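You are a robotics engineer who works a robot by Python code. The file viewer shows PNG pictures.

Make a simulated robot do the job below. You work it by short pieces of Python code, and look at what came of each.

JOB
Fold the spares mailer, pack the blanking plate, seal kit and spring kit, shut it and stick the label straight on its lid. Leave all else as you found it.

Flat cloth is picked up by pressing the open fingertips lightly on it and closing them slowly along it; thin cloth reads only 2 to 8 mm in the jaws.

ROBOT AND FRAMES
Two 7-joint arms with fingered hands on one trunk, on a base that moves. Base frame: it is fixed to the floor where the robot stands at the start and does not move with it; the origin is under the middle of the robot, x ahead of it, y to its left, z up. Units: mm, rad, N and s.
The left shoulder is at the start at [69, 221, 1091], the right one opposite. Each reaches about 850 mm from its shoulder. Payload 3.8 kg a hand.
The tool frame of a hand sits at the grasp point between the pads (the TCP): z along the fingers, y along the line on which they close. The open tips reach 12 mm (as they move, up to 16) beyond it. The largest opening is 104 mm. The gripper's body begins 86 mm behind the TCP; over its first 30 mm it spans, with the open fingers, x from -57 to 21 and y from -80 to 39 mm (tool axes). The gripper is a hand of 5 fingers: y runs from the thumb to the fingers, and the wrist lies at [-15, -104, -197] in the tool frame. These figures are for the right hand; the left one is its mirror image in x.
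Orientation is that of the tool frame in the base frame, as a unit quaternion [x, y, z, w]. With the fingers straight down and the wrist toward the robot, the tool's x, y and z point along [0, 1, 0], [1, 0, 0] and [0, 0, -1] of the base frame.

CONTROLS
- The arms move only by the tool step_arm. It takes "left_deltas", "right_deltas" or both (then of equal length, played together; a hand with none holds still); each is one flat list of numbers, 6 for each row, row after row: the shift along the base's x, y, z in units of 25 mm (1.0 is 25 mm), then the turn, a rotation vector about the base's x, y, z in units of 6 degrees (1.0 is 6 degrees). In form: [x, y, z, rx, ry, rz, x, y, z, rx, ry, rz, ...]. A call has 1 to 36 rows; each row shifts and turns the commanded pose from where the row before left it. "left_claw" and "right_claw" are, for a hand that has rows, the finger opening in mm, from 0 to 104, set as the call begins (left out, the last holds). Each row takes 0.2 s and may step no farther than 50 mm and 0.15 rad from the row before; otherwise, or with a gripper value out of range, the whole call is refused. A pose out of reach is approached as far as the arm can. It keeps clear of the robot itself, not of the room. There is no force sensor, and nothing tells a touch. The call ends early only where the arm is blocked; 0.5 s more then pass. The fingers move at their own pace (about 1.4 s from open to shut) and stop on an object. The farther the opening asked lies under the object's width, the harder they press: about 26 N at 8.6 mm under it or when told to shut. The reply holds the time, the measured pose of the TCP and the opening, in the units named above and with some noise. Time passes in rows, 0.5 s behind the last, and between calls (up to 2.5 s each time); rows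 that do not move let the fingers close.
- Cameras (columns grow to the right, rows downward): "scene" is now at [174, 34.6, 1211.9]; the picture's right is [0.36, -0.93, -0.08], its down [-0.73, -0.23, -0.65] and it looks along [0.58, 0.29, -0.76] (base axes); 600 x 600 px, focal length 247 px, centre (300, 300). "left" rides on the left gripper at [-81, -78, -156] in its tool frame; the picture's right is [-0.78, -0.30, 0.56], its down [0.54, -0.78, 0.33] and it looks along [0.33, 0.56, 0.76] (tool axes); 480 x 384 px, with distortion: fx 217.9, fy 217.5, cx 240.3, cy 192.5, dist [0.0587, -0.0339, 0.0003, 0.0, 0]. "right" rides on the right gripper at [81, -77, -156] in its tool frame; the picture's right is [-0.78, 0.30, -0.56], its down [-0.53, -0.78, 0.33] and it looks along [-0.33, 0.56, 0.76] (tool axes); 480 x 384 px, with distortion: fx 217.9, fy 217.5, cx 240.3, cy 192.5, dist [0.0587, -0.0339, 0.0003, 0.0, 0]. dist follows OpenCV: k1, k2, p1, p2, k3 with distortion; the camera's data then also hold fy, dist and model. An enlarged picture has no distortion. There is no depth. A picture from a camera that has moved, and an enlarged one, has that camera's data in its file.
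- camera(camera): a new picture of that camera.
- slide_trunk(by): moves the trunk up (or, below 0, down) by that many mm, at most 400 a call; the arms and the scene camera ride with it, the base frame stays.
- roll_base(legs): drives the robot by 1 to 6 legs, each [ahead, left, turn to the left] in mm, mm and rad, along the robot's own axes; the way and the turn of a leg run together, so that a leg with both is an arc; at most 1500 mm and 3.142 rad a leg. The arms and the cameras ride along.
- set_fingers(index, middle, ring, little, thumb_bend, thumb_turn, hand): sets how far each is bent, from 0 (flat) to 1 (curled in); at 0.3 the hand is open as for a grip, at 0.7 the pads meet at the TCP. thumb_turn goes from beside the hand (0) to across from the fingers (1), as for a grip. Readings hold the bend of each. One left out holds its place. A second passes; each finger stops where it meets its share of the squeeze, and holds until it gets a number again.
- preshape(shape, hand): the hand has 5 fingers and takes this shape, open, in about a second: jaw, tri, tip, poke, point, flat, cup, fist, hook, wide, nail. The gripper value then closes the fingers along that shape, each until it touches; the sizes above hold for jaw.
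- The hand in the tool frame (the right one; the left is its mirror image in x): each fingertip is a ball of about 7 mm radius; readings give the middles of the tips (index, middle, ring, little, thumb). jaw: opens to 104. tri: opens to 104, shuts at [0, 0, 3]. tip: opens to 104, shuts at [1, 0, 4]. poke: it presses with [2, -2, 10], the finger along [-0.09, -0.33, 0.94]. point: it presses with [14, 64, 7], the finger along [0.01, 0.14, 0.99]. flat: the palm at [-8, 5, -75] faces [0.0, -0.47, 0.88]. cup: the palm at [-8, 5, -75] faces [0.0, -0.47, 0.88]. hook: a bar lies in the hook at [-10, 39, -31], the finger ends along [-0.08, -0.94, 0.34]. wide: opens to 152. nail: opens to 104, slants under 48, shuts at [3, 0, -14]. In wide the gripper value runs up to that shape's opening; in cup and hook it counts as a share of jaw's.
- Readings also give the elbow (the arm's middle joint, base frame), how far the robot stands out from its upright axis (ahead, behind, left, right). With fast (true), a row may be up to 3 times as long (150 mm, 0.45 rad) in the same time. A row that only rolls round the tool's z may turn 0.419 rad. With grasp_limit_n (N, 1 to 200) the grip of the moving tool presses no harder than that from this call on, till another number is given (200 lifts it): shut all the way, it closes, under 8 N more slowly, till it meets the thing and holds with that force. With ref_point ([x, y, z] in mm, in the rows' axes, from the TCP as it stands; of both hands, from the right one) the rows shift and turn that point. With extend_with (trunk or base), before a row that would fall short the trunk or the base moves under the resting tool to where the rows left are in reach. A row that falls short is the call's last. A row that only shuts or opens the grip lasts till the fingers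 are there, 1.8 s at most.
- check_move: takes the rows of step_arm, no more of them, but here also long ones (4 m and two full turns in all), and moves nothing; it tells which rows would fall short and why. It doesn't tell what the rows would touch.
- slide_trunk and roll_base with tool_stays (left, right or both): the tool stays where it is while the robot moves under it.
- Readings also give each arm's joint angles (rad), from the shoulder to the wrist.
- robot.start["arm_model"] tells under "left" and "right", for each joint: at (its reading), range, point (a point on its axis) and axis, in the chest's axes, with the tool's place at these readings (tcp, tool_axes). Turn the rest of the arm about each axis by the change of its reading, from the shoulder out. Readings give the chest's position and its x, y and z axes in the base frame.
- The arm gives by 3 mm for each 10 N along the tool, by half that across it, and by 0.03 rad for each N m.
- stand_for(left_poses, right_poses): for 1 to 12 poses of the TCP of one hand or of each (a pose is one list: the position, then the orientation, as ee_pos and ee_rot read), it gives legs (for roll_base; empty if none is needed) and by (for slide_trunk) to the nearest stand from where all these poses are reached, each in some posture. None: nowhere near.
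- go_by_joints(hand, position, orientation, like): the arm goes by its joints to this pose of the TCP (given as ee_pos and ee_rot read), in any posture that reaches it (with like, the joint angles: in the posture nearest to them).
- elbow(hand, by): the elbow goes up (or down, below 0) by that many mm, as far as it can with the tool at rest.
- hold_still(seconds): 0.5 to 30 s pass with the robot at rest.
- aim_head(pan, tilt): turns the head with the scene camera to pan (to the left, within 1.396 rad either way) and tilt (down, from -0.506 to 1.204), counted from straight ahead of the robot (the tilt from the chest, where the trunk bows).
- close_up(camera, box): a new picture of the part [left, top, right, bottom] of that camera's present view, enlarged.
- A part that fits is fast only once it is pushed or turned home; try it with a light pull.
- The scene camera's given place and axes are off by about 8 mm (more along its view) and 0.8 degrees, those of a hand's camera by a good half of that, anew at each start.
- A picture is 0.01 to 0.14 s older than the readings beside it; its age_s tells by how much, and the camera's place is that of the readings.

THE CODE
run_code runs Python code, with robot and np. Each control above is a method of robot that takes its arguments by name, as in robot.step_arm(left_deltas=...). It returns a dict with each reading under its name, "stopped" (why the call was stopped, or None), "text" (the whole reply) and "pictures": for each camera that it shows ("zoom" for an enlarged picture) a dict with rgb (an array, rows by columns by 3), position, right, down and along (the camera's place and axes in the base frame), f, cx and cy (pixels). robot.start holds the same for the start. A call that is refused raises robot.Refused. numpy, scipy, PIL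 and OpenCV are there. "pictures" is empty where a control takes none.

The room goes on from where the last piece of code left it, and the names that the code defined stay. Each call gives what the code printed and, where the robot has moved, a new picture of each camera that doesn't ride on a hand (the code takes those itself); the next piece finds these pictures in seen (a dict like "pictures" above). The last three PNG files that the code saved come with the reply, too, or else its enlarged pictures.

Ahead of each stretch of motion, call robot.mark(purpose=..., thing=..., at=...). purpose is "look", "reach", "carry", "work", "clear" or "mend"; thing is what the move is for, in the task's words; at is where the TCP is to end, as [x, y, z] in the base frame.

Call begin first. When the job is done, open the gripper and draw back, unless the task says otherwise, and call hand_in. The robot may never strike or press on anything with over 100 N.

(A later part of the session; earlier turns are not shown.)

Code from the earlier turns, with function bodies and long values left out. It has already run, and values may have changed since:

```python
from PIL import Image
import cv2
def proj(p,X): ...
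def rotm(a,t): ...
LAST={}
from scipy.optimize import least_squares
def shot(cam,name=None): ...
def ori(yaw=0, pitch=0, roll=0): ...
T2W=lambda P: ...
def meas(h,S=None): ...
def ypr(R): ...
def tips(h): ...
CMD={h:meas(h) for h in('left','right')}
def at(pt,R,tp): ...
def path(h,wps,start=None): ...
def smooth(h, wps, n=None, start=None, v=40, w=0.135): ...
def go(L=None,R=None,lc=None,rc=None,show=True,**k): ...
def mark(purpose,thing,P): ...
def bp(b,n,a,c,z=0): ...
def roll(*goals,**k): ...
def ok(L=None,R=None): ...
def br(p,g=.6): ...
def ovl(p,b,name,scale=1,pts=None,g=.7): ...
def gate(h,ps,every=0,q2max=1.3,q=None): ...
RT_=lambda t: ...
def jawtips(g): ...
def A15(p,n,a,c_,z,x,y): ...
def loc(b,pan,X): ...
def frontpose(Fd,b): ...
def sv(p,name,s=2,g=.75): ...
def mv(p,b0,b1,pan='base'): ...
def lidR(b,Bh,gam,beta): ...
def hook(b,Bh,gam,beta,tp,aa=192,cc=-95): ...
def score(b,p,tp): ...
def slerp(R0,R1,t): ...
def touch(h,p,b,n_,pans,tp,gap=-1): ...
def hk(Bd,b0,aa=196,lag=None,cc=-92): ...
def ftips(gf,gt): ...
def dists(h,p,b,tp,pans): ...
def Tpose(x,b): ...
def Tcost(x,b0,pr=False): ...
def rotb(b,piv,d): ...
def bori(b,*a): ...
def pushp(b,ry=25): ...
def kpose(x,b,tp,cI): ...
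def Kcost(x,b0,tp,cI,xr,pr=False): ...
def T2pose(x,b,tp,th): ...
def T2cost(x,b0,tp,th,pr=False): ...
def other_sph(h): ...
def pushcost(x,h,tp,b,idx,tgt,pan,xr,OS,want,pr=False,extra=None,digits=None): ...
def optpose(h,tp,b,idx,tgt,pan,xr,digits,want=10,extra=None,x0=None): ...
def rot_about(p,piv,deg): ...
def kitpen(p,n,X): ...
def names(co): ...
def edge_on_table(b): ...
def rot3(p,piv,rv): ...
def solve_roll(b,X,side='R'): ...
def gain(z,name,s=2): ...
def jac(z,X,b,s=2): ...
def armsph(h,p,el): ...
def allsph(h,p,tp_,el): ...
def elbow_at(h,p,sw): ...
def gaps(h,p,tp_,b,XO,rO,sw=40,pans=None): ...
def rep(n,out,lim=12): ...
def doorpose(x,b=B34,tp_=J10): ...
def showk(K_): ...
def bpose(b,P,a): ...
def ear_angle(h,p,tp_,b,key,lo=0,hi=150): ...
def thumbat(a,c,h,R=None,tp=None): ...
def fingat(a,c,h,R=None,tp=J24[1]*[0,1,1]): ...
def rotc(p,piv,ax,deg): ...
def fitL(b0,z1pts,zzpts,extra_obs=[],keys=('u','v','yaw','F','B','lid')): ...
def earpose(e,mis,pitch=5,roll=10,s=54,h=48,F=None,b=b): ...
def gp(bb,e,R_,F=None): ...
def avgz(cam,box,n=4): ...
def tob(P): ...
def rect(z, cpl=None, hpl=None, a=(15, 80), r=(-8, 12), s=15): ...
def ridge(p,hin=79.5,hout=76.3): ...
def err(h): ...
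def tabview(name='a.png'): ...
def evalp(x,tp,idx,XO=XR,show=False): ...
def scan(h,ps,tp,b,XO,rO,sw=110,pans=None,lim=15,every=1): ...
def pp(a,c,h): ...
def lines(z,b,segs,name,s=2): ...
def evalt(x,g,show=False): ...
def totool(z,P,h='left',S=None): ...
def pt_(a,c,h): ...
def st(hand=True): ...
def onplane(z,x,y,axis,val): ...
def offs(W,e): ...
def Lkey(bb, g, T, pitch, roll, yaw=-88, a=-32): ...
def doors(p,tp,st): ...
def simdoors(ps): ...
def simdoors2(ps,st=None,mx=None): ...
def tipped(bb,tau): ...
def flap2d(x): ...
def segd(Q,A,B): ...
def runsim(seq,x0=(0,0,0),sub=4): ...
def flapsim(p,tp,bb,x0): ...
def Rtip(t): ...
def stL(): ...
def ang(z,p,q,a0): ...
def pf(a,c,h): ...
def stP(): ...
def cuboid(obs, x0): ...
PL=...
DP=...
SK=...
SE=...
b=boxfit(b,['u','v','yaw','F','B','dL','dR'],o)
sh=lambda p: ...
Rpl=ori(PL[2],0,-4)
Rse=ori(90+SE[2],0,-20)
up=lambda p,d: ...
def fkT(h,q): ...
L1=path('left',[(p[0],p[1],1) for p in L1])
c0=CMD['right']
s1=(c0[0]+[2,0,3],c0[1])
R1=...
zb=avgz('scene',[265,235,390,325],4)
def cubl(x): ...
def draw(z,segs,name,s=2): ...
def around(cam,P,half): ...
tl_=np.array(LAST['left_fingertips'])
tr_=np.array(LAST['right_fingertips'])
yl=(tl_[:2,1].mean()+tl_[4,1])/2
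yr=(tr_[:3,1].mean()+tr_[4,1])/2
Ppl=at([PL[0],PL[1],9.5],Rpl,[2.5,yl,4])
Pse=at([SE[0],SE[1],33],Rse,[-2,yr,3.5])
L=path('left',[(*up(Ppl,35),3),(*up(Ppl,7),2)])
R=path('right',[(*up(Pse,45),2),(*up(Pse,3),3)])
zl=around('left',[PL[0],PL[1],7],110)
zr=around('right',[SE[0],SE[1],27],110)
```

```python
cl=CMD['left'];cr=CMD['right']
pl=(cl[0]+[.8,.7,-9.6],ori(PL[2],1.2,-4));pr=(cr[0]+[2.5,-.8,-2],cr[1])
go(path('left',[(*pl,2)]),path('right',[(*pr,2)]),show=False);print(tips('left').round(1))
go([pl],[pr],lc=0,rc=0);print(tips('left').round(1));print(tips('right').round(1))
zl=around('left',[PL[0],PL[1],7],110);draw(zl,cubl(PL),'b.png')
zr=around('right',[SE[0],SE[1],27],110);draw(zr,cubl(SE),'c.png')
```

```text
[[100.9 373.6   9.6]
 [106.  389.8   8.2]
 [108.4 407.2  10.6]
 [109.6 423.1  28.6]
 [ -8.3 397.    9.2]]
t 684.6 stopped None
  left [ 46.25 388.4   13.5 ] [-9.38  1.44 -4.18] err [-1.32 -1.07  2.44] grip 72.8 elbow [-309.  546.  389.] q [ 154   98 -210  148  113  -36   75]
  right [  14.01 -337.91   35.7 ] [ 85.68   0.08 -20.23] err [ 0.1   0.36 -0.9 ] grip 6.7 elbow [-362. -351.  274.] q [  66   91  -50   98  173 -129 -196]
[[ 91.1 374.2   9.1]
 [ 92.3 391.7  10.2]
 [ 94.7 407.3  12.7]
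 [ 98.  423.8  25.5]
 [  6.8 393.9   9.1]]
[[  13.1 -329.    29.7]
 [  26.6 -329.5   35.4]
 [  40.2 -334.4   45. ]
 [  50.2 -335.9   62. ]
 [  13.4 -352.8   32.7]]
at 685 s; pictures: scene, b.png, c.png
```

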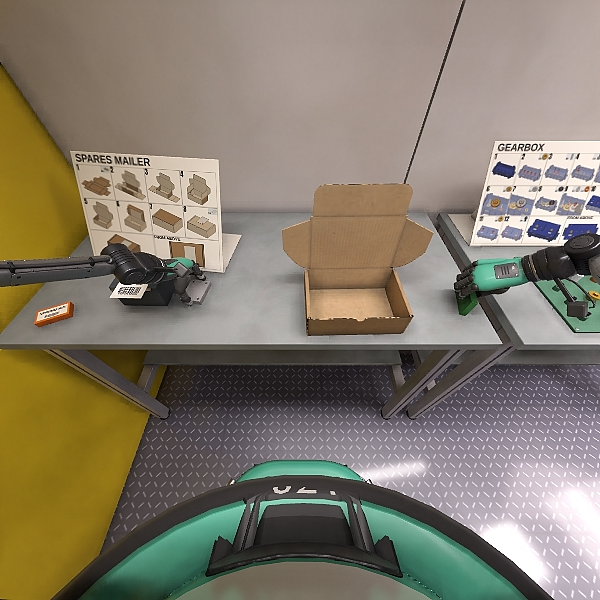

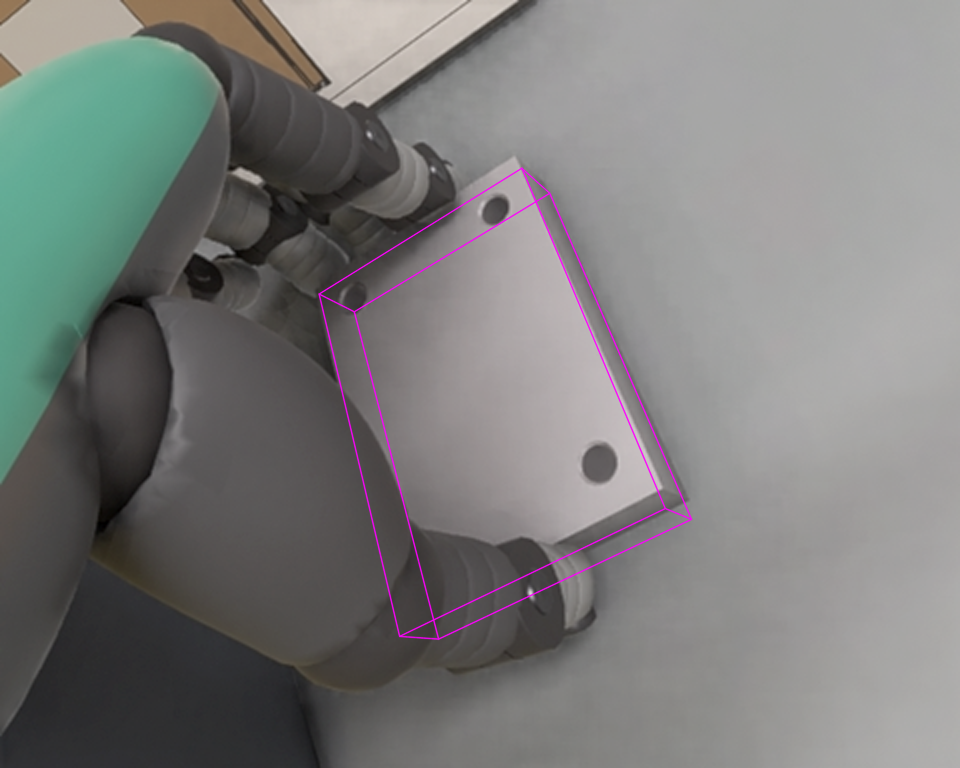

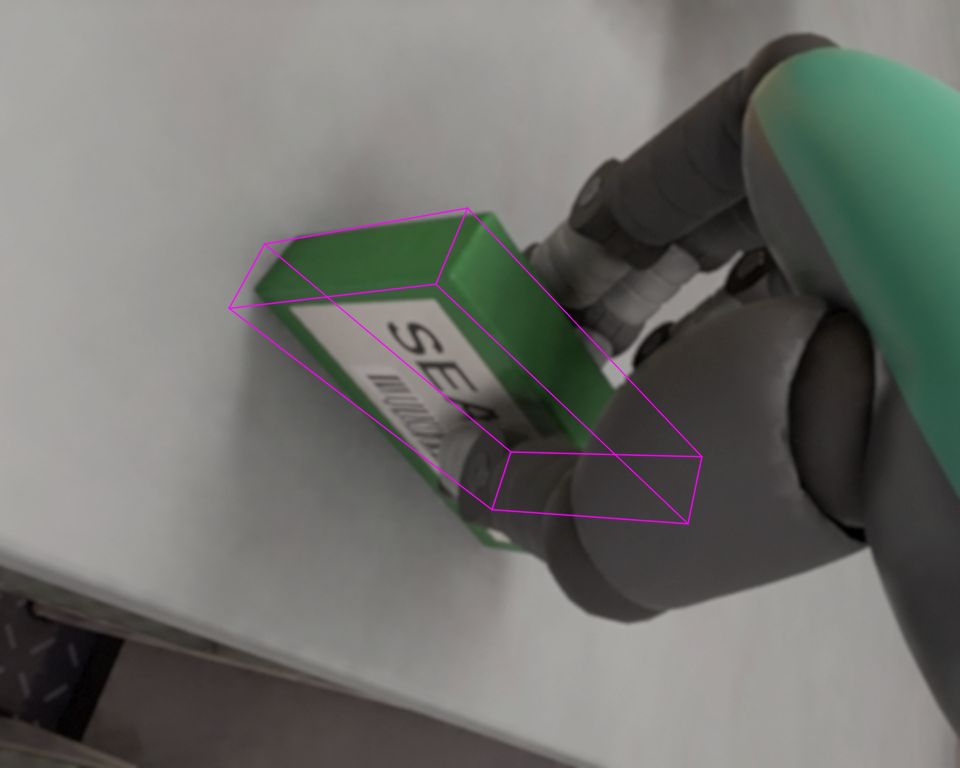

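```python
mL=meas('left');plT=mL[1].T@(np.array([PL[0]+2.8,PL[1]-.3,0])-mL[0]);print('plate underside centre in tool',plT)
Rb=bori(b,-90,1.2,-4);Bpl=at(bp(b,'base',0,35,1.4+1.0),Rb,plT);print(Bpl[0])
eL=np.array([-1.2,-1,2.])
cl=CMD['left']
L=smooth('left',[(cl[0]+[0,0,25],cl[1]),(np.array([25,345,115]),ori(-22,1,-4)),(np.array([-15,160,150]),ori(-62,1,-4)),up(Bpl,115),up(Bpl,70),up(Bpl,12)],v=36)
q,_=gate('left',L,4);tpL=np.array(LAST['left_fingertips'])*[-1,1,1]
scan('left',L,tpL,b,None,None,sw=80,lim=25,every=2)
scan('left',[Bpl],jawtips(92),b,None,None,sw=80,lim=25)
ok(L)
```

```text
plate underside centre in tool [ 3.81  2.87 13.33]
[-16.14   3.54  17.4 ]
   0 [ 163.  102. -212.  154.  123.  -41.   64.] elbow [-316.  550.  404.] wd [487.]
   4 [ 180.  104. -206.  175.  162.  -57.    9.] elbow [-323.  554.  433.] wd [443.]
   8 [ 171.   73. -190.  165.  192.  -68.  -35.] elbow [-256.  489.  429.] wd [464.]
   12 [ 154.   25. -173.  119.  209.  -90.  -79.] elbow [-203.  358.  390.] wd [547.]
   15 [ 134.   15. -175.   98.  209.  -83.  -98.] elbow [-211.  331.  332.] wd [575.]
left end q [ 134.   15. -175.   98.  209.  -83.  -98.] bad []
0 [ 69. 422.  45.] [-11.   1.  -4.] 487.0 {}
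2 [ 49. 386. 109.] [-20.   1.  -4.] 454.0 {}
4 [ 30. 331. 131.] [-35.   1.  -4.] 443.0 {}
6 [ 10. 258. 144.] [-49.   1.  -4.] 442.0 {}
8 [  2. 184. 148.] [-64.   1.  -4.] 464.0 {'dL': ('little', 15.3)}
10 [ -1.  93. 144.] [-76.   1.  -4.] 505.0 {'lid': ('little', 22.7), 'tuck': ('palm', 23.9)}
12 [ -3.  38. 132.] [-88.   1.  -4.] 547.0 {}
14 [-3. 38. 64.] [-89.   1.  -4.] 564.0 {'lid': ('palm', 21.7), 'sL': ('thumb', 20.0), 'iL': ('thumb', 20.0)}
15 [-3. 38. 28.] [-89.   1.  -4.] 575.0 {'base': ('indextip', 14.8), 'lid': ('palm', 19.3), 'dL': ('wrist', 18.4), 'eBL': ('thumb', 23.2), 'eFL': ('thumb', 21.9), 'oL': ('thumb', 24.9), 'sL': ('thumb', 19.8), 'iL': ('thumb', 18.4), 'table': ('indextip', 17.5)}
0 [-3. 38. 16.] [-89.   1.  -4.] 579.0 {'base': ('middletip', 3.8), 'B': ('little', 23.7), 'lid': ('palm', 18.4), 'dL': ('wrist', 16.3), 'eBL': ('thumb', 13.2), 'eFL': ('thumb', 11.9), 'oL': ('thumb', 14.8), 'sL': ('thumb', 16.2), 'iL': ('thumb', 8.3), 'table': ('middletip', 6.5)}
check 16 rows: every row is in reach
left fingertips at the last pose, as now bent (base frame): [[659.0, -85.0, 875.0], [674.0, -77.0, 876.0], [689.0, -72.0, 879.0], [704.0, -66.0, 891.0], [633.0, -2.0, 876.0]]
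at 685 s; pictures: scene
```

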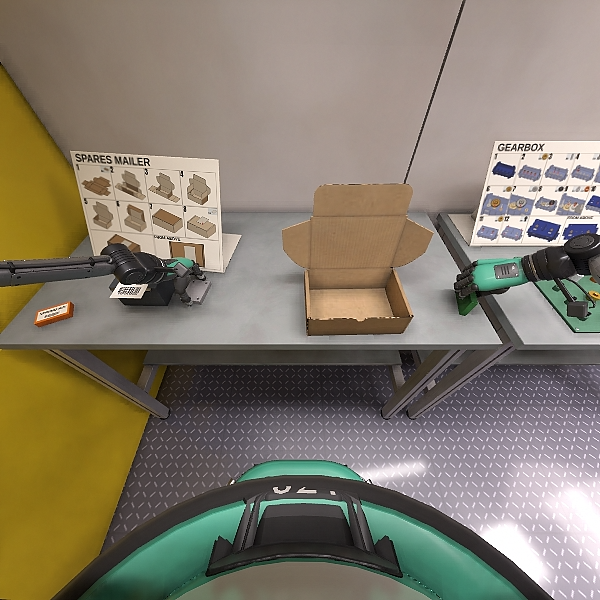

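```python
Bpl=at(bp(b,'base',-2,32,1.4+1.0),Rb,plT)
L=path('left',[(cl[0]+[0,0,12],cl[1],1)]);L+=smooth('left',[(np.array([35,372,75]),ori(-14,1,-4)),(np.array([0,300,135]),ori(-30,1,-4)),(np.array([-42,150,145]),ori(-62,1,-4)),up(Bpl,110)],v=36,start=L[-1])
scan('left',L,tpL,b,None,None,sw=80,lim=25,every=2)
mark('carry','blanking plate',Bpl[0]);go(L)
zl=around('left',tips('left')[[0,4]].mean(0),150);gain(zl,'b.png')
zz=avgz('scene',[270,170,450,350],3);ovl(zz,b,'a.png',2)
```

```text
0 [ 70. 422.  22.] [-9.  1. -4.] 495.0 {'table': ('indextip', 11.2)}
2 [ 52. 398.  85.] [-16.   1.  -4.] 461.0 {}
4 [ 25. 345. 131.] [-28.   1.  -4.] 430.0 {}
6 [ -1. 282. 139.] [-42.   1.  -4.] 419.0 {}
8 [-23. 211. 143.] [-57.   1.  -4.] 425.0 {}
10 [-25. 141. 142.] [-70.   1.  -4.] 459.0 {}
12 [-15.  71. 133.] [-82.   1.  -4.] 513.0 {}
13 [ -5.  35. 126.] [-89.   1.  -4.] 549.0 {}
t 688.0 stopped None
  left [-18.5    0.11 129.5 ] [-88.72   1.14  -4.05] err [-0.43 -0.38  2.1 ] grip 72.5 elbow [-204.  353.  384.] q [ 152   23 -172  118  209  -90  -80]
  right [  13.98 -337.69   35.6 ] [ 85.68   0.08 -20.23] err [ 0.07  0.58 -1.  ] grip 6.4 elbow [-359. -350.  274.] q [  66   91  -50   98  173 -129 -196]
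at 688 s; pictures: scene, b.png, a.png
```

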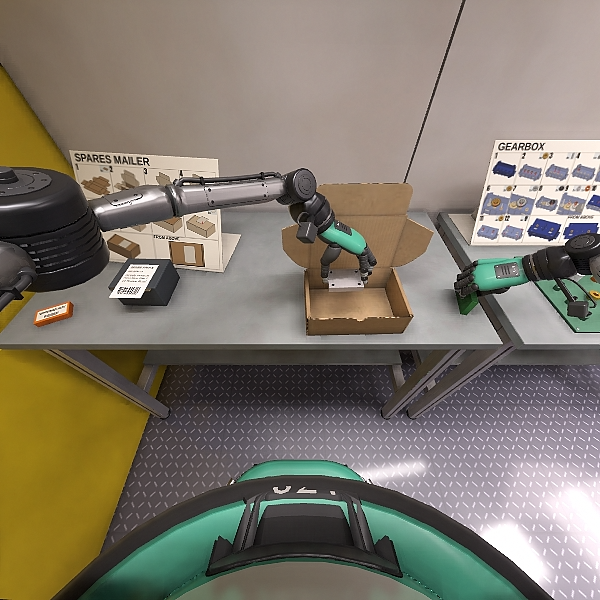

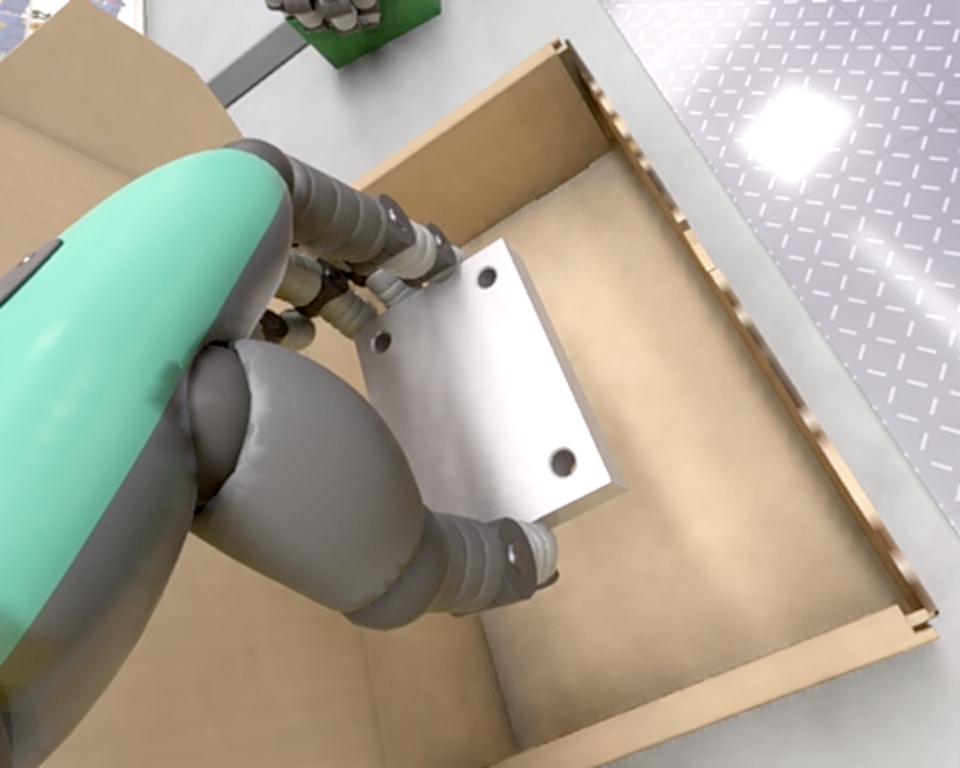

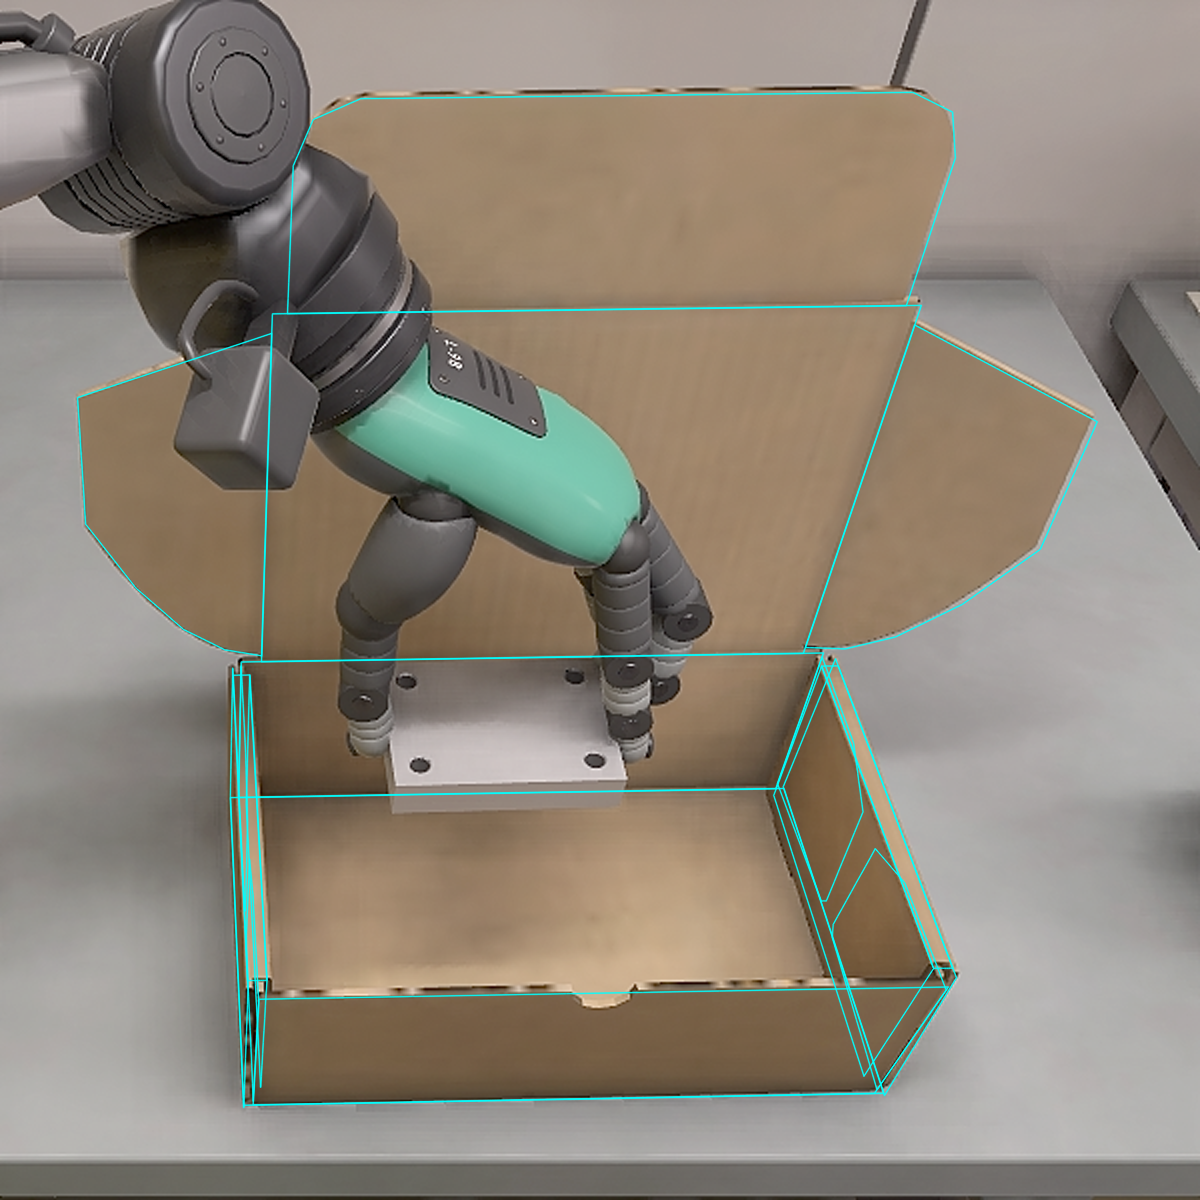

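```python
pe=(Bpl[0]+[0.5,0.5,-3.4],Bpl[1])
L=path('left',[(*up(pe,25),3),(*up(pe,5),1),(*pe,1)])
mark('carry','blanking plate',Bpl[0]);go(L);print(tob(tips('left')).round(1))
zl=around('left',tips('left')[[0,4]].mean(0),130);gain(zl,'b.png')
```

```text
t 689.5 stopped None
  left [-18.47  -0.11  17.1 ] [-88.71   1.25  -4.07] err [-0.9 -1.1  3.1] grip 69.6 elbow [-212.  326.  324.] q [ 130   13 -173   94  206  -82 -100]
  right [  14.13 -337.85   35.5 ] [ 85.66  -0.05 -20.32] err [ 0.23  0.42 -1.1 ] grip 6.4 elbow [-361. -348.  278.] q [  66   91  -50   97  173 -129 -197]
[[-10.9 -11.4  11.3]
 [  5.5 -10.3  12.2]
 [ 23.4 -10.4  14.2]
 [ 38.1 -10.8  27.5]
 [ -5.2  74.5  11.4]]
at 689 s; pictures: scene, b.png
```

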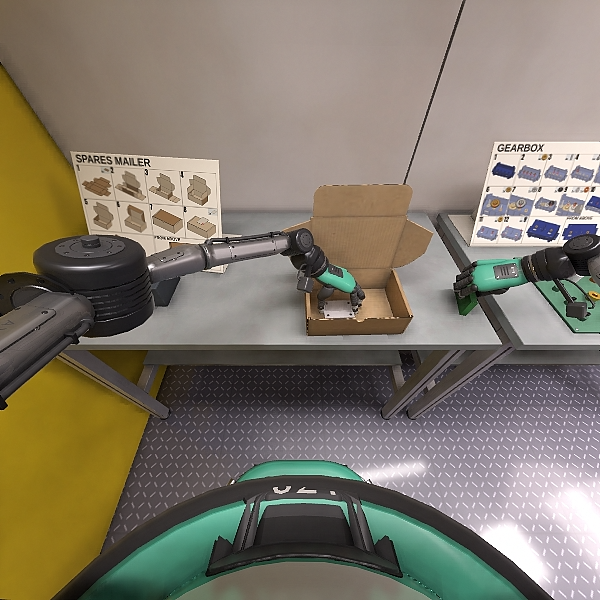

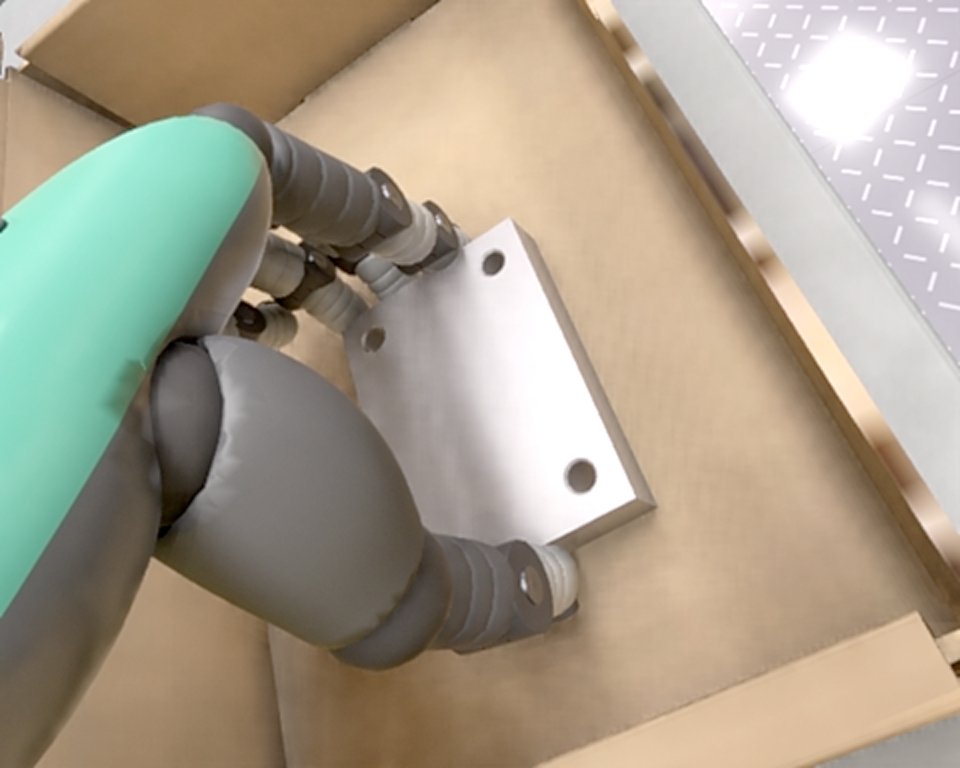

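```python
def cubfit(obs,x0,free):
    x0=np.array(x0,float)
    def P(x,sa,sb,t):
        c_,s_=np.cos(np.radians(x[2])),np.sin(np.radians(x[2]));a=sa*x[3]/2;bb=sb*x[4]/2
        return np.array([x[0]+a*c_-bb*s_,x[1]+a*s_+bb*c_,t*x[5]])
    def full(y): x=x0.copy();x[free]=y;return x
    f=lambda y:np.concatenate([proj(p,T2W(P(full(y),sa,sb,t)))[0]-[X/2,Y/2] for p,sa,sb,t,X,Y in obs])
    s=least_squares(f,x0[free]);print(full(s.x).round(1),'res',np.abs(s.fun).max().round(1));return full(s.x)
SE2=cubfit([(zr,-1,1,1,492,212),(zr,-1,-1,1,452,283),(zr,-1,-1,0,254,290),(zr,-1,1,0,295,237),(zr,1,-1,0,486,546)],SE,[0,1,2])
zr=around('right',[SE[0],SE[1],27],110);draw(zr,cubl(SE2),'c.png')
zs=around('scene',[SE[0],SE[1],27],40);draw(zs,cubl(SE2),'a.png')
zs2=around('scene',[SK[0],SK[1],8],35);draw(zs2,cubl(SK),'b.png')
```

```text
[  18.  -341.1  -12.6   89.5   15.4   54.1] res 4.7
at 689 s; pictures: c.png, a.png, b.png
```

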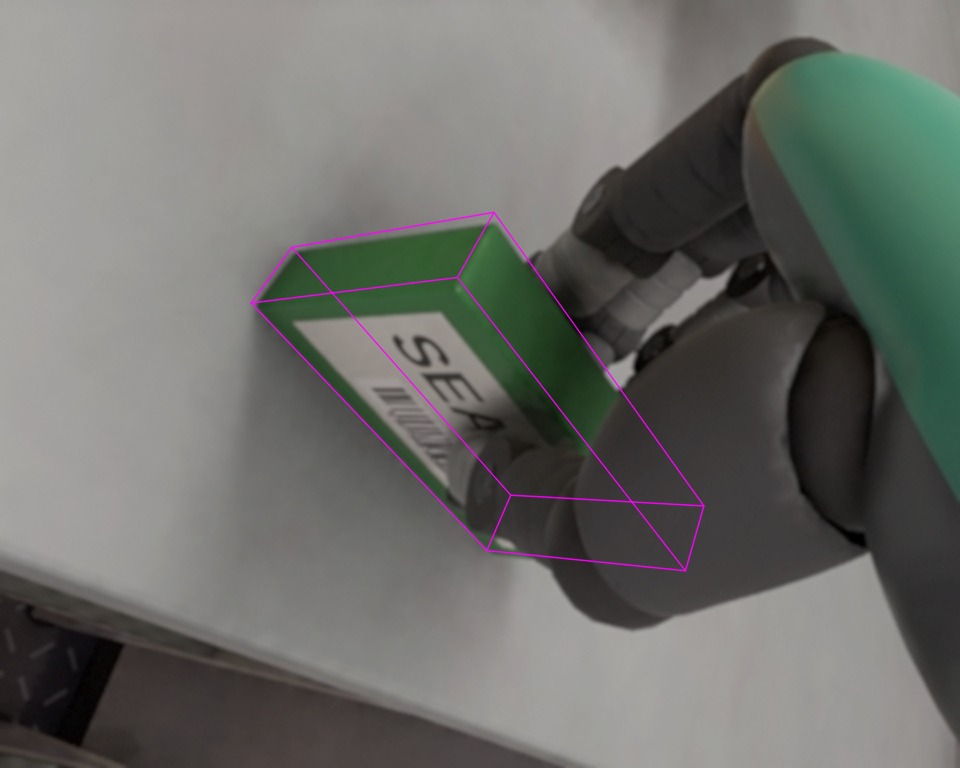

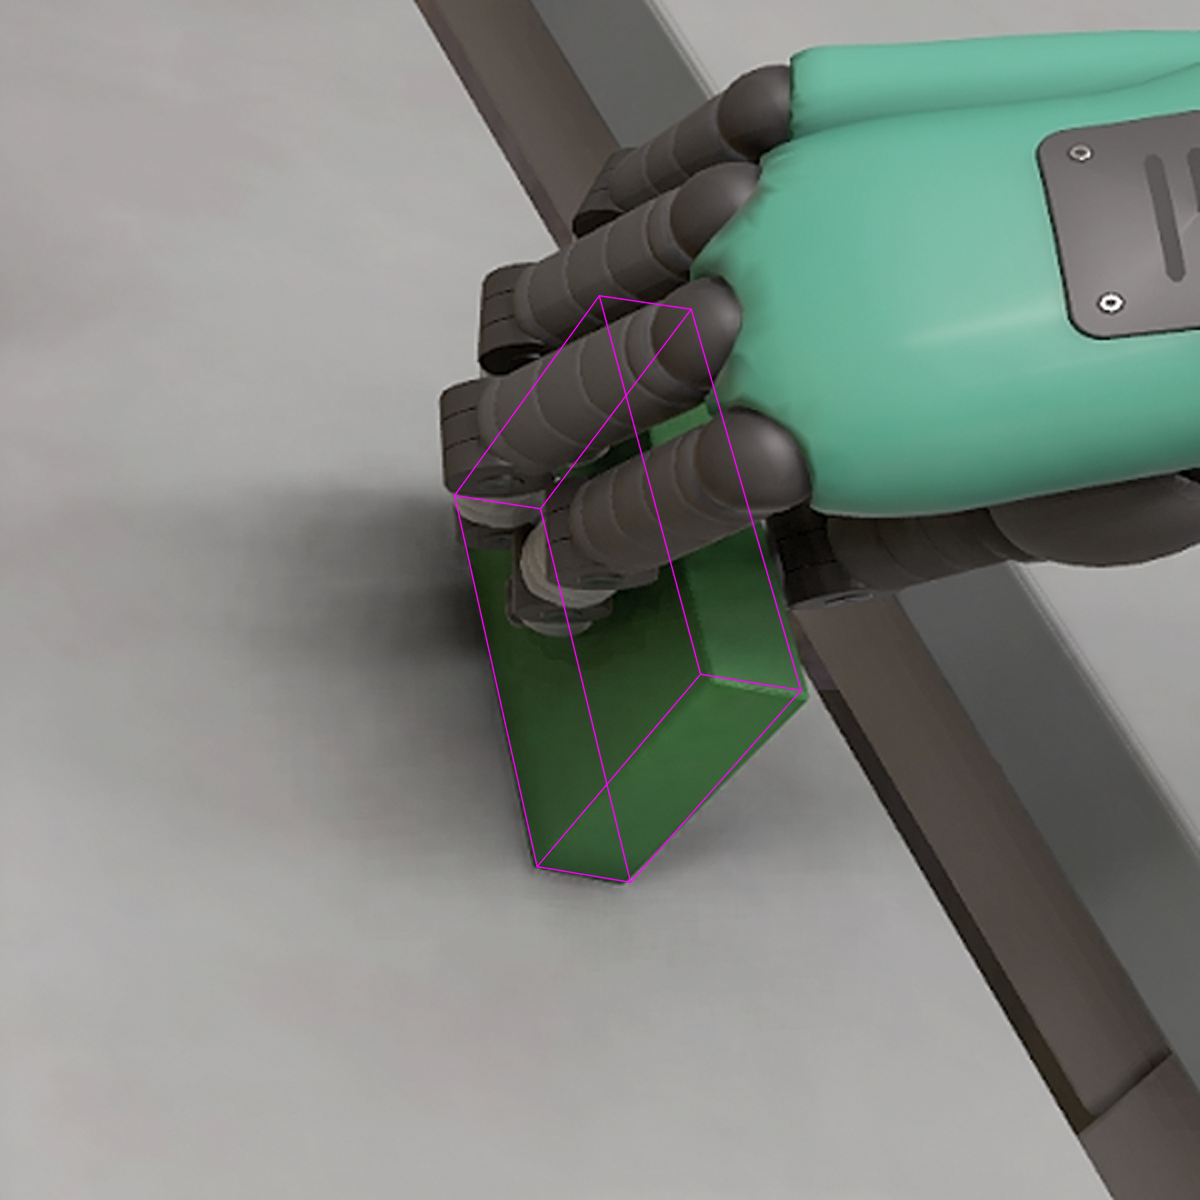

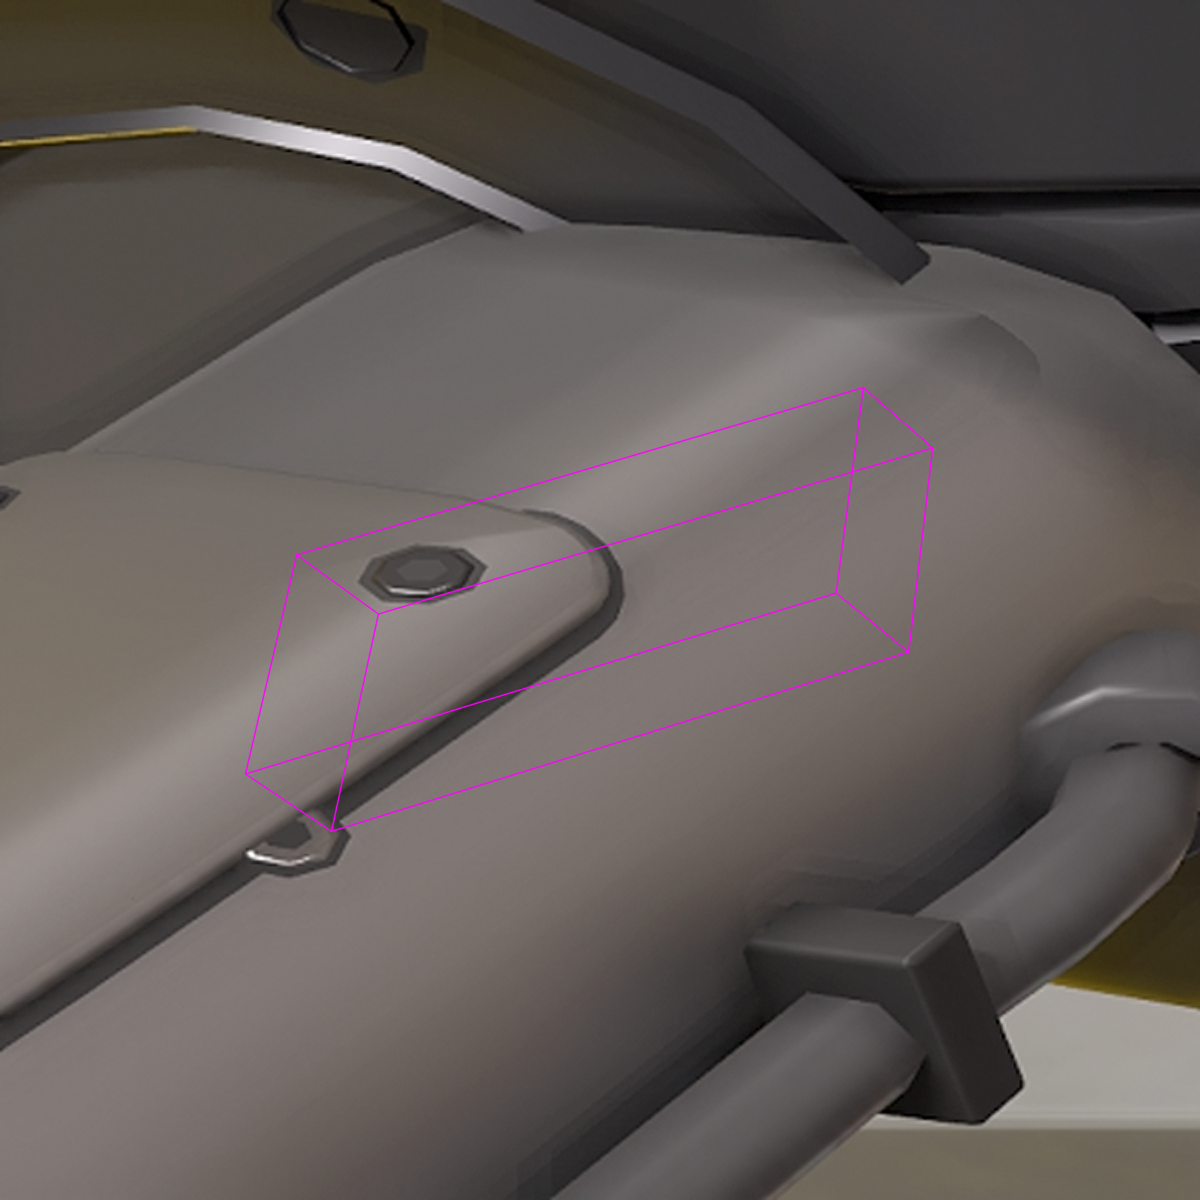

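```python
cl=CMD['left'];cr=CMD['right'];mR=meas('right')
Rsk=ori(90+SK[2],1,-4);Psk=at([SK[0],SK[1],10],Rsk,[4,0,4])
L=[cl,cl]+smooth('left',[up(cl,60),(cl[0]+[-10,10,115],cl[1]),(np.array([-55,200,160]),ori(-55,1,-4)),(np.array([-75,480,165]),ori(-12,1,-4)),(np.array([-50,690,135]),ori(19,1,-4)),up(Psk,85)],v=44)
q,_=gate('left',L,4,q2max=1.7);gate('left',path('left',[Psk],start=L[-1]),4,q2max=1.7,q=q)
scan('left',L,jawtips(90),b,None,None,sw=80,lim=20,every=1)
kT=mR[1].T@(np.array([SE2[0],SE2[1]-.5,0])-mR[0])
Rk=rotm([0,0,1],np.radians(b['yaw']-SE2[2]))@mR[1];Bse=at(bp(b,'base',-2,-40,1.4),Rk,kT);print(Bse[0],ypr(Rk))
R=[cr]*6+smooth('right',[up(cr,30),(cr[0]+[-25,30,105],cr[1]),(np.array([-40,-180,160]),slerp(cr[1],Rk,.6)),up(Bse,105)],v=30)
q,_=gate('right',R,4);R2=path('right',[Bse],start=R[-1]);gate('right',R2,2,q=q)
scan('right',R[6:]+R2,np.array(LAST['right_fingertips']),b,None,None,sw=40,lim=25)
print(len(L),len(R));ok(L,R)
```

```text
0 [ 129.   12. -173.   92.  207.  -83. -102.] elbow [-216.  322.  322.] wd [582.]
   4 [ 152.   29. -173.  125.  206.  -88.  -77.] elbow [-206.  371.  388.] wd [537.]
   8 [ 177.   84. -195.  185.  179.  -64.  -17.] elbow [-279.  516.  442.] wd [422.]
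   12 [ 192.  133. -209.  205.  155.  -68.    9.] elbow [-399.  594.  432.] wd [373.]
   16 [ 197.  167. -208.  199.  144.  -78.   16.] elbow [-491.  610.  403.] wd [388.]
   20 [ 196.  168. -210.  163.  145.  -73.   22.] elbow [-493.  610.  402.] wd [468.]
   23 [ 182.  141. -223.  118.  169.  -51.   26.] elbow [-421.  601.  415.] wd [549.]
left end q [ 182.  141. -223.  118.  169.  -51.   26.] bad [(17, np.float64(0.0), np.float64(1.71), np.float64(0.06)), (18, np.float64(0.0), np.float64(1.72), np.float64(0.08)), (19, np.float64(0.0), np.float64(1.71), np.float64(0.1))]
   0 [ 174.  136. -225.  113.  178.  -42.   22.] elbow [-409.  598.  410.] wd [556.]
   2 [ 151.  125. -221.   99.  206.  -29.    4.] elbow [-381.  586.  388.] wd [574.]
left end q [ 151.  125. -221.   99.  206.  -29.    4.] bad []
0 [-4. 36. 13.] [-89.   1.  -4.] 582.0 {'base': ('middletip', 0.3), 'lid': ('palm', 19.7), 'dL': ('wrist', 17.4), 'eBL': ('thumb', 16.7), 'eFL': ('thumb', 14.8), 'oL': ('thumb', 18.1), 'sL': ('thenar', 19.5), 'iL': ('thumb', 11.6), 'table': ('middletip', 3.0)}
1 [-4. 36. 13.] [-89.   1.  -4.] 582.0 {'base': ('middletip', 0.3), 'lid': ('palm', 19.7), 'dL': ('wrist', 17.4), 'eBL': ('thumb', 16.7), 'eFL': ('thumb', 14.8), 'oL': ('thumb', 18.1), 'sL': ('thenar', 19.5), 'iL': ('thumb', 11.6), 'table': ('middletip', 3.0)}
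2 [-4. 36. 52.] [-89.   1.  -4.] 569.0 {'eBL': ('thumb', 18.3), 'eFL': ('thumb', 15.8), 'oL': ('thumb', 18.1), 'sL': ('thumb', 11.7), 'iL': ('thumb', 11.6)}
3 [-6. 37. 94.] [-89.   1.  -4.] 555.0 {'sL': ('thumbtip', 18.2), 'iL': ('thumbtip', 18.2)}
4 [-14.  46. 128.] [-88.   1.  -4.] 537.0 {}
5 [-20.  68. 139.] [-82.   1.  -4.] 509.0 {}
6 [-26. 105. 147.] [-75.   1.  -4.] 478.0 {}
7 [-30. 151. 153.] [-68.   1.  -4.] 448.0 {}
8 [-34. 198. 157.] [-61.   1.  -4.] 422.0 {}
9 [-37. 241. 159.] [-54.   1.  -4.] 403.0 {}
10 [-40. 280. 160.] [-48.   1.  -4.] 389.0 {}
11 [-43. 319. 161.] [-42.   1.  -4.] 379.0 {}
12 [-46. 359. 162.] [-36.   1.  -4.] 373.0 {}
13 [-48. 398. 163.] [-30.   1.  -4.] 371.0 {}
14 [-50. 438. 163.] [-24.   1.  -4.] 373.0 {}
15 [-51. 477. 163.] [-18.   1.  -4.] 379.0 {}
16 [-50. 516. 163.] [-12.   1.  -4.] 388.0 {}
17 [-48. 556. 162.] [-6.  1. -4.] 403.0 {}
18 [-44. 597. 159.] [-0.  1. -4.] 422.0 {}
19 [-39. 637. 153.] [ 5.  1. -4.] 444.0 {}
20 [-32. 676. 146.] [11.  1. -4.] 468.0 {}
21 [-24. 712. 137.] [17.  1. -4.] 492.0 {}
22 [-14. 744. 124.] [22.  1. -4.] 518.0 {}
23 [  3. 771.  98.] [26.  1. -4.] 549.0 {}
[-18.13 -71.85  38.4 ] [ 99.66  -0.05 -20.32]
   0 [  67.   90.  -50.   96.  172. -129. -196.] elbow [-360. -346.  278.] wd [577.]
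   4 [  67.   90.  -50.   96.  172. -129. -196.] elbow [-360. -346.  278.] wd [577.]
   8 [  62.  108.  -44.  130.  178. -133. -172.] elbow [-391. -378.  308.] wd [531.]
   12 [  53.  115.  -43.  168.  179. -125. -150.] elbow [-409. -387.  316.] wd [459.]
   16 [  68.   92.  -60.  176.  159. -127. -134.] elbow [-361. -348.  280.] wd [442.]
   17 [  73.   83.  -65.  171.  154. -127. -133.] elbow [-343. -330.  271.] wd [451.]
right end q [  73.   83.  -65.  171.  154. -127. -133.] bad []
   0 [  68.   82.  -67.  168.  152. -122. -138.] elbow [-349. -327.  261.] wd [459.]
   2 [  60.   77.  -71.  157.  149. -112. -151.] elbow [-356. -315.  240.] wd [482.]
right end q [  60.   77.  -71.  157.  149. -112. -151.] bad []
0 [  19. -304.   65.] [ 85.  -0. -20.] 568.0 {}
1 [  14. -299.   97.] [ 85.  -0. -20.] 553.0 {}
2 [   3. -286.  126.] [ 85.  -0. -20.] 531.0 {}
3 [  -6. -271.  141.] [ 86.  -0. -20.] 512.0 {}
4 [ -14. -248.  148.] [ 88.  -0. -20.] 496.0 {}
5 [ -22. -218.  153.] [ 90.  -0. -20.] 477.0 {}
6 [ -28. -185.  157.] [ 92.  -0. -20.] 459.0 {}
7 [ -31. -153.  158.] [ 93.  -0. -20.] 446.0 {}
8 [ -30. -124.  158.] [ 95.  -0. -20.] 439.0 {}
9 [-25. -95. 155.] [ 97.  -0. -20.] 438.0 {}
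10 [-17. -66. 149.] [ 98.  -0. -20.] 442.0 {}
11 [ -7. -37. 142.] [100.  -0. -20.] 451.0 {}
12 [ -7. -37. 107.] [100.  -0. -20.] 459.0 {}
13 [ -7. -37.  72.] [100.  -0. -20.] 469.0 {}
14 [ -7. -37.  37.] [100.  -0. -20.] 482.0 {'base': ('indextip', 24.0)}
24 18
check 24 rows: every row is in reach
left fingertips at the last pose, as now bent (base frame): [[436.0, 680.0, 945.0], [424.0, 690.0, 946.0], [412.0, 703.0, 949.0], [401.0, 713.0, 961.0], [371.0, 623.0, 946.0]]
right fingertips at the last pose, as now bent (base frame): [[664.0, -103.0, 988.0], [676.0, -98.0, 992.0], [690.0, -93.0, 1002.0], [699.0, -90.0, 1019.0], [679.0, -123.0, 990.0]]
at 689 s; pictures: scene
```

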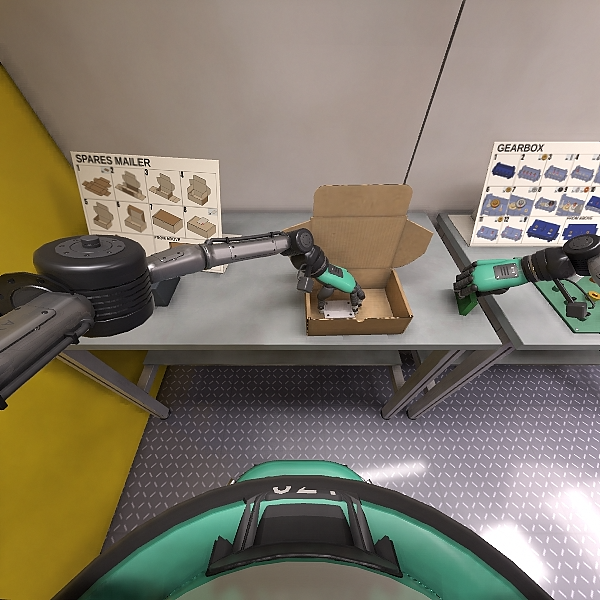

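```python
L=[cl,cl]+smooth('left',[up(cl,60),(cl[0]+[-8,10,115],cl[1]),(np.array([-40,200,160]),ori(-55,1,-4)),(np.array([-5,450,160]),ori(-14,1,-4)),(np.array([-15,660,135]),ori(16,1,-4)),up(Psk,85)],v=44)
q,_=gate('left',L,4,q2max=1.5);scan('left',L[4:12],jawtips(90),b,None,None,sw=80,lim=20)
R=[cr]*8+R[6:];R=R+[R[-1]]*max(0,len(L)-len(R))
mark('carry','seal kit',Bse[0]);go(L,R,lc=90)
zl=around('left',[SK[0],SK[1],7],80);draw(zl,cubl(SK),'b.png')
zz=avgz('scene',[290,200,450,360],3);ovl(zz,b,'a.png',2)
zr=around('right',tips('right')[[0,4]].mean(0),130);gain(zr,'c.png')
```

```text
0 [ 129.   12. -173.   92.  207.  -83. -102.] elbow [-216.  322.  322.] wd [582.]
   4 [ 152.   28. -172.  124.  206.  -89.  -78.] elbow [-206.  369.  387.] wd [540.]
   8 [ 175.   82. -193.  179.  182.  -66.  -22.] elbow [-274.  510.  439.] wd [435.]
   12 [ 186.  120. -205.  189.  163.  -65.    5.] elbow [-362.  578.  438.] wd [413.]
   16 [ 191.  140. -208.  175.  152.  -68.   21.] elbow [-418.  600.  425.] wd [443.]
   20 [ 189.  149. -211.  149.  151.  -66.   28.] elbow [-442.  606.  416.] wd [496.]
   23 [ 177.  142. -217.  118.  167.  -52.   26.] elbow [-422.  601.  412.] wd [549.]
left end q [ 177.  142. -217.  118.  167.  -52.   26.] bad []
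0 [-12.  46. 128.] [-89.   1.  -4.] 540.0 {}
1 [-16.  67. 139.] [-82.   1.  -4.] 514.0 {}
2 [-19. 104. 148.] [-75.   1.  -4.] 485.0 {}
3 [-21. 149. 154.] [-68.   1.  -4.] 457.0 {}
4 [-22. 196. 157.] [-61.   1.  -4.] 435.0 {}
5 [-22. 239. 158.] [-54.   1.  -4.] 419.0 {}
6 [-18. 277. 158.] [-48.   1.  -4.] 411.0 {}
7 [-12. 316. 158.] [-42.   1.  -4.] 410.0 {}
t 695.9 stopped None
  left [-28.6  737.35 101.3 ] [26.19  1.13 -3.63] err [-0.85  0.59  2.03] grip 92.3 elbow [-424.  601.  408.] q [ 176  143 -214  118  165  -53   27]
  right [-17.81 -73.71 142.4 ] [ 99.56  -0.05 -20.8 ] err [ 0.32 -1.86 -1.  ] grip 6.4 elbow [-343. -332.  272.] q [  72   84  -65  173  154 -127 -133]
at 696 s; pictures: scene, b.png, a.png, c.png
```

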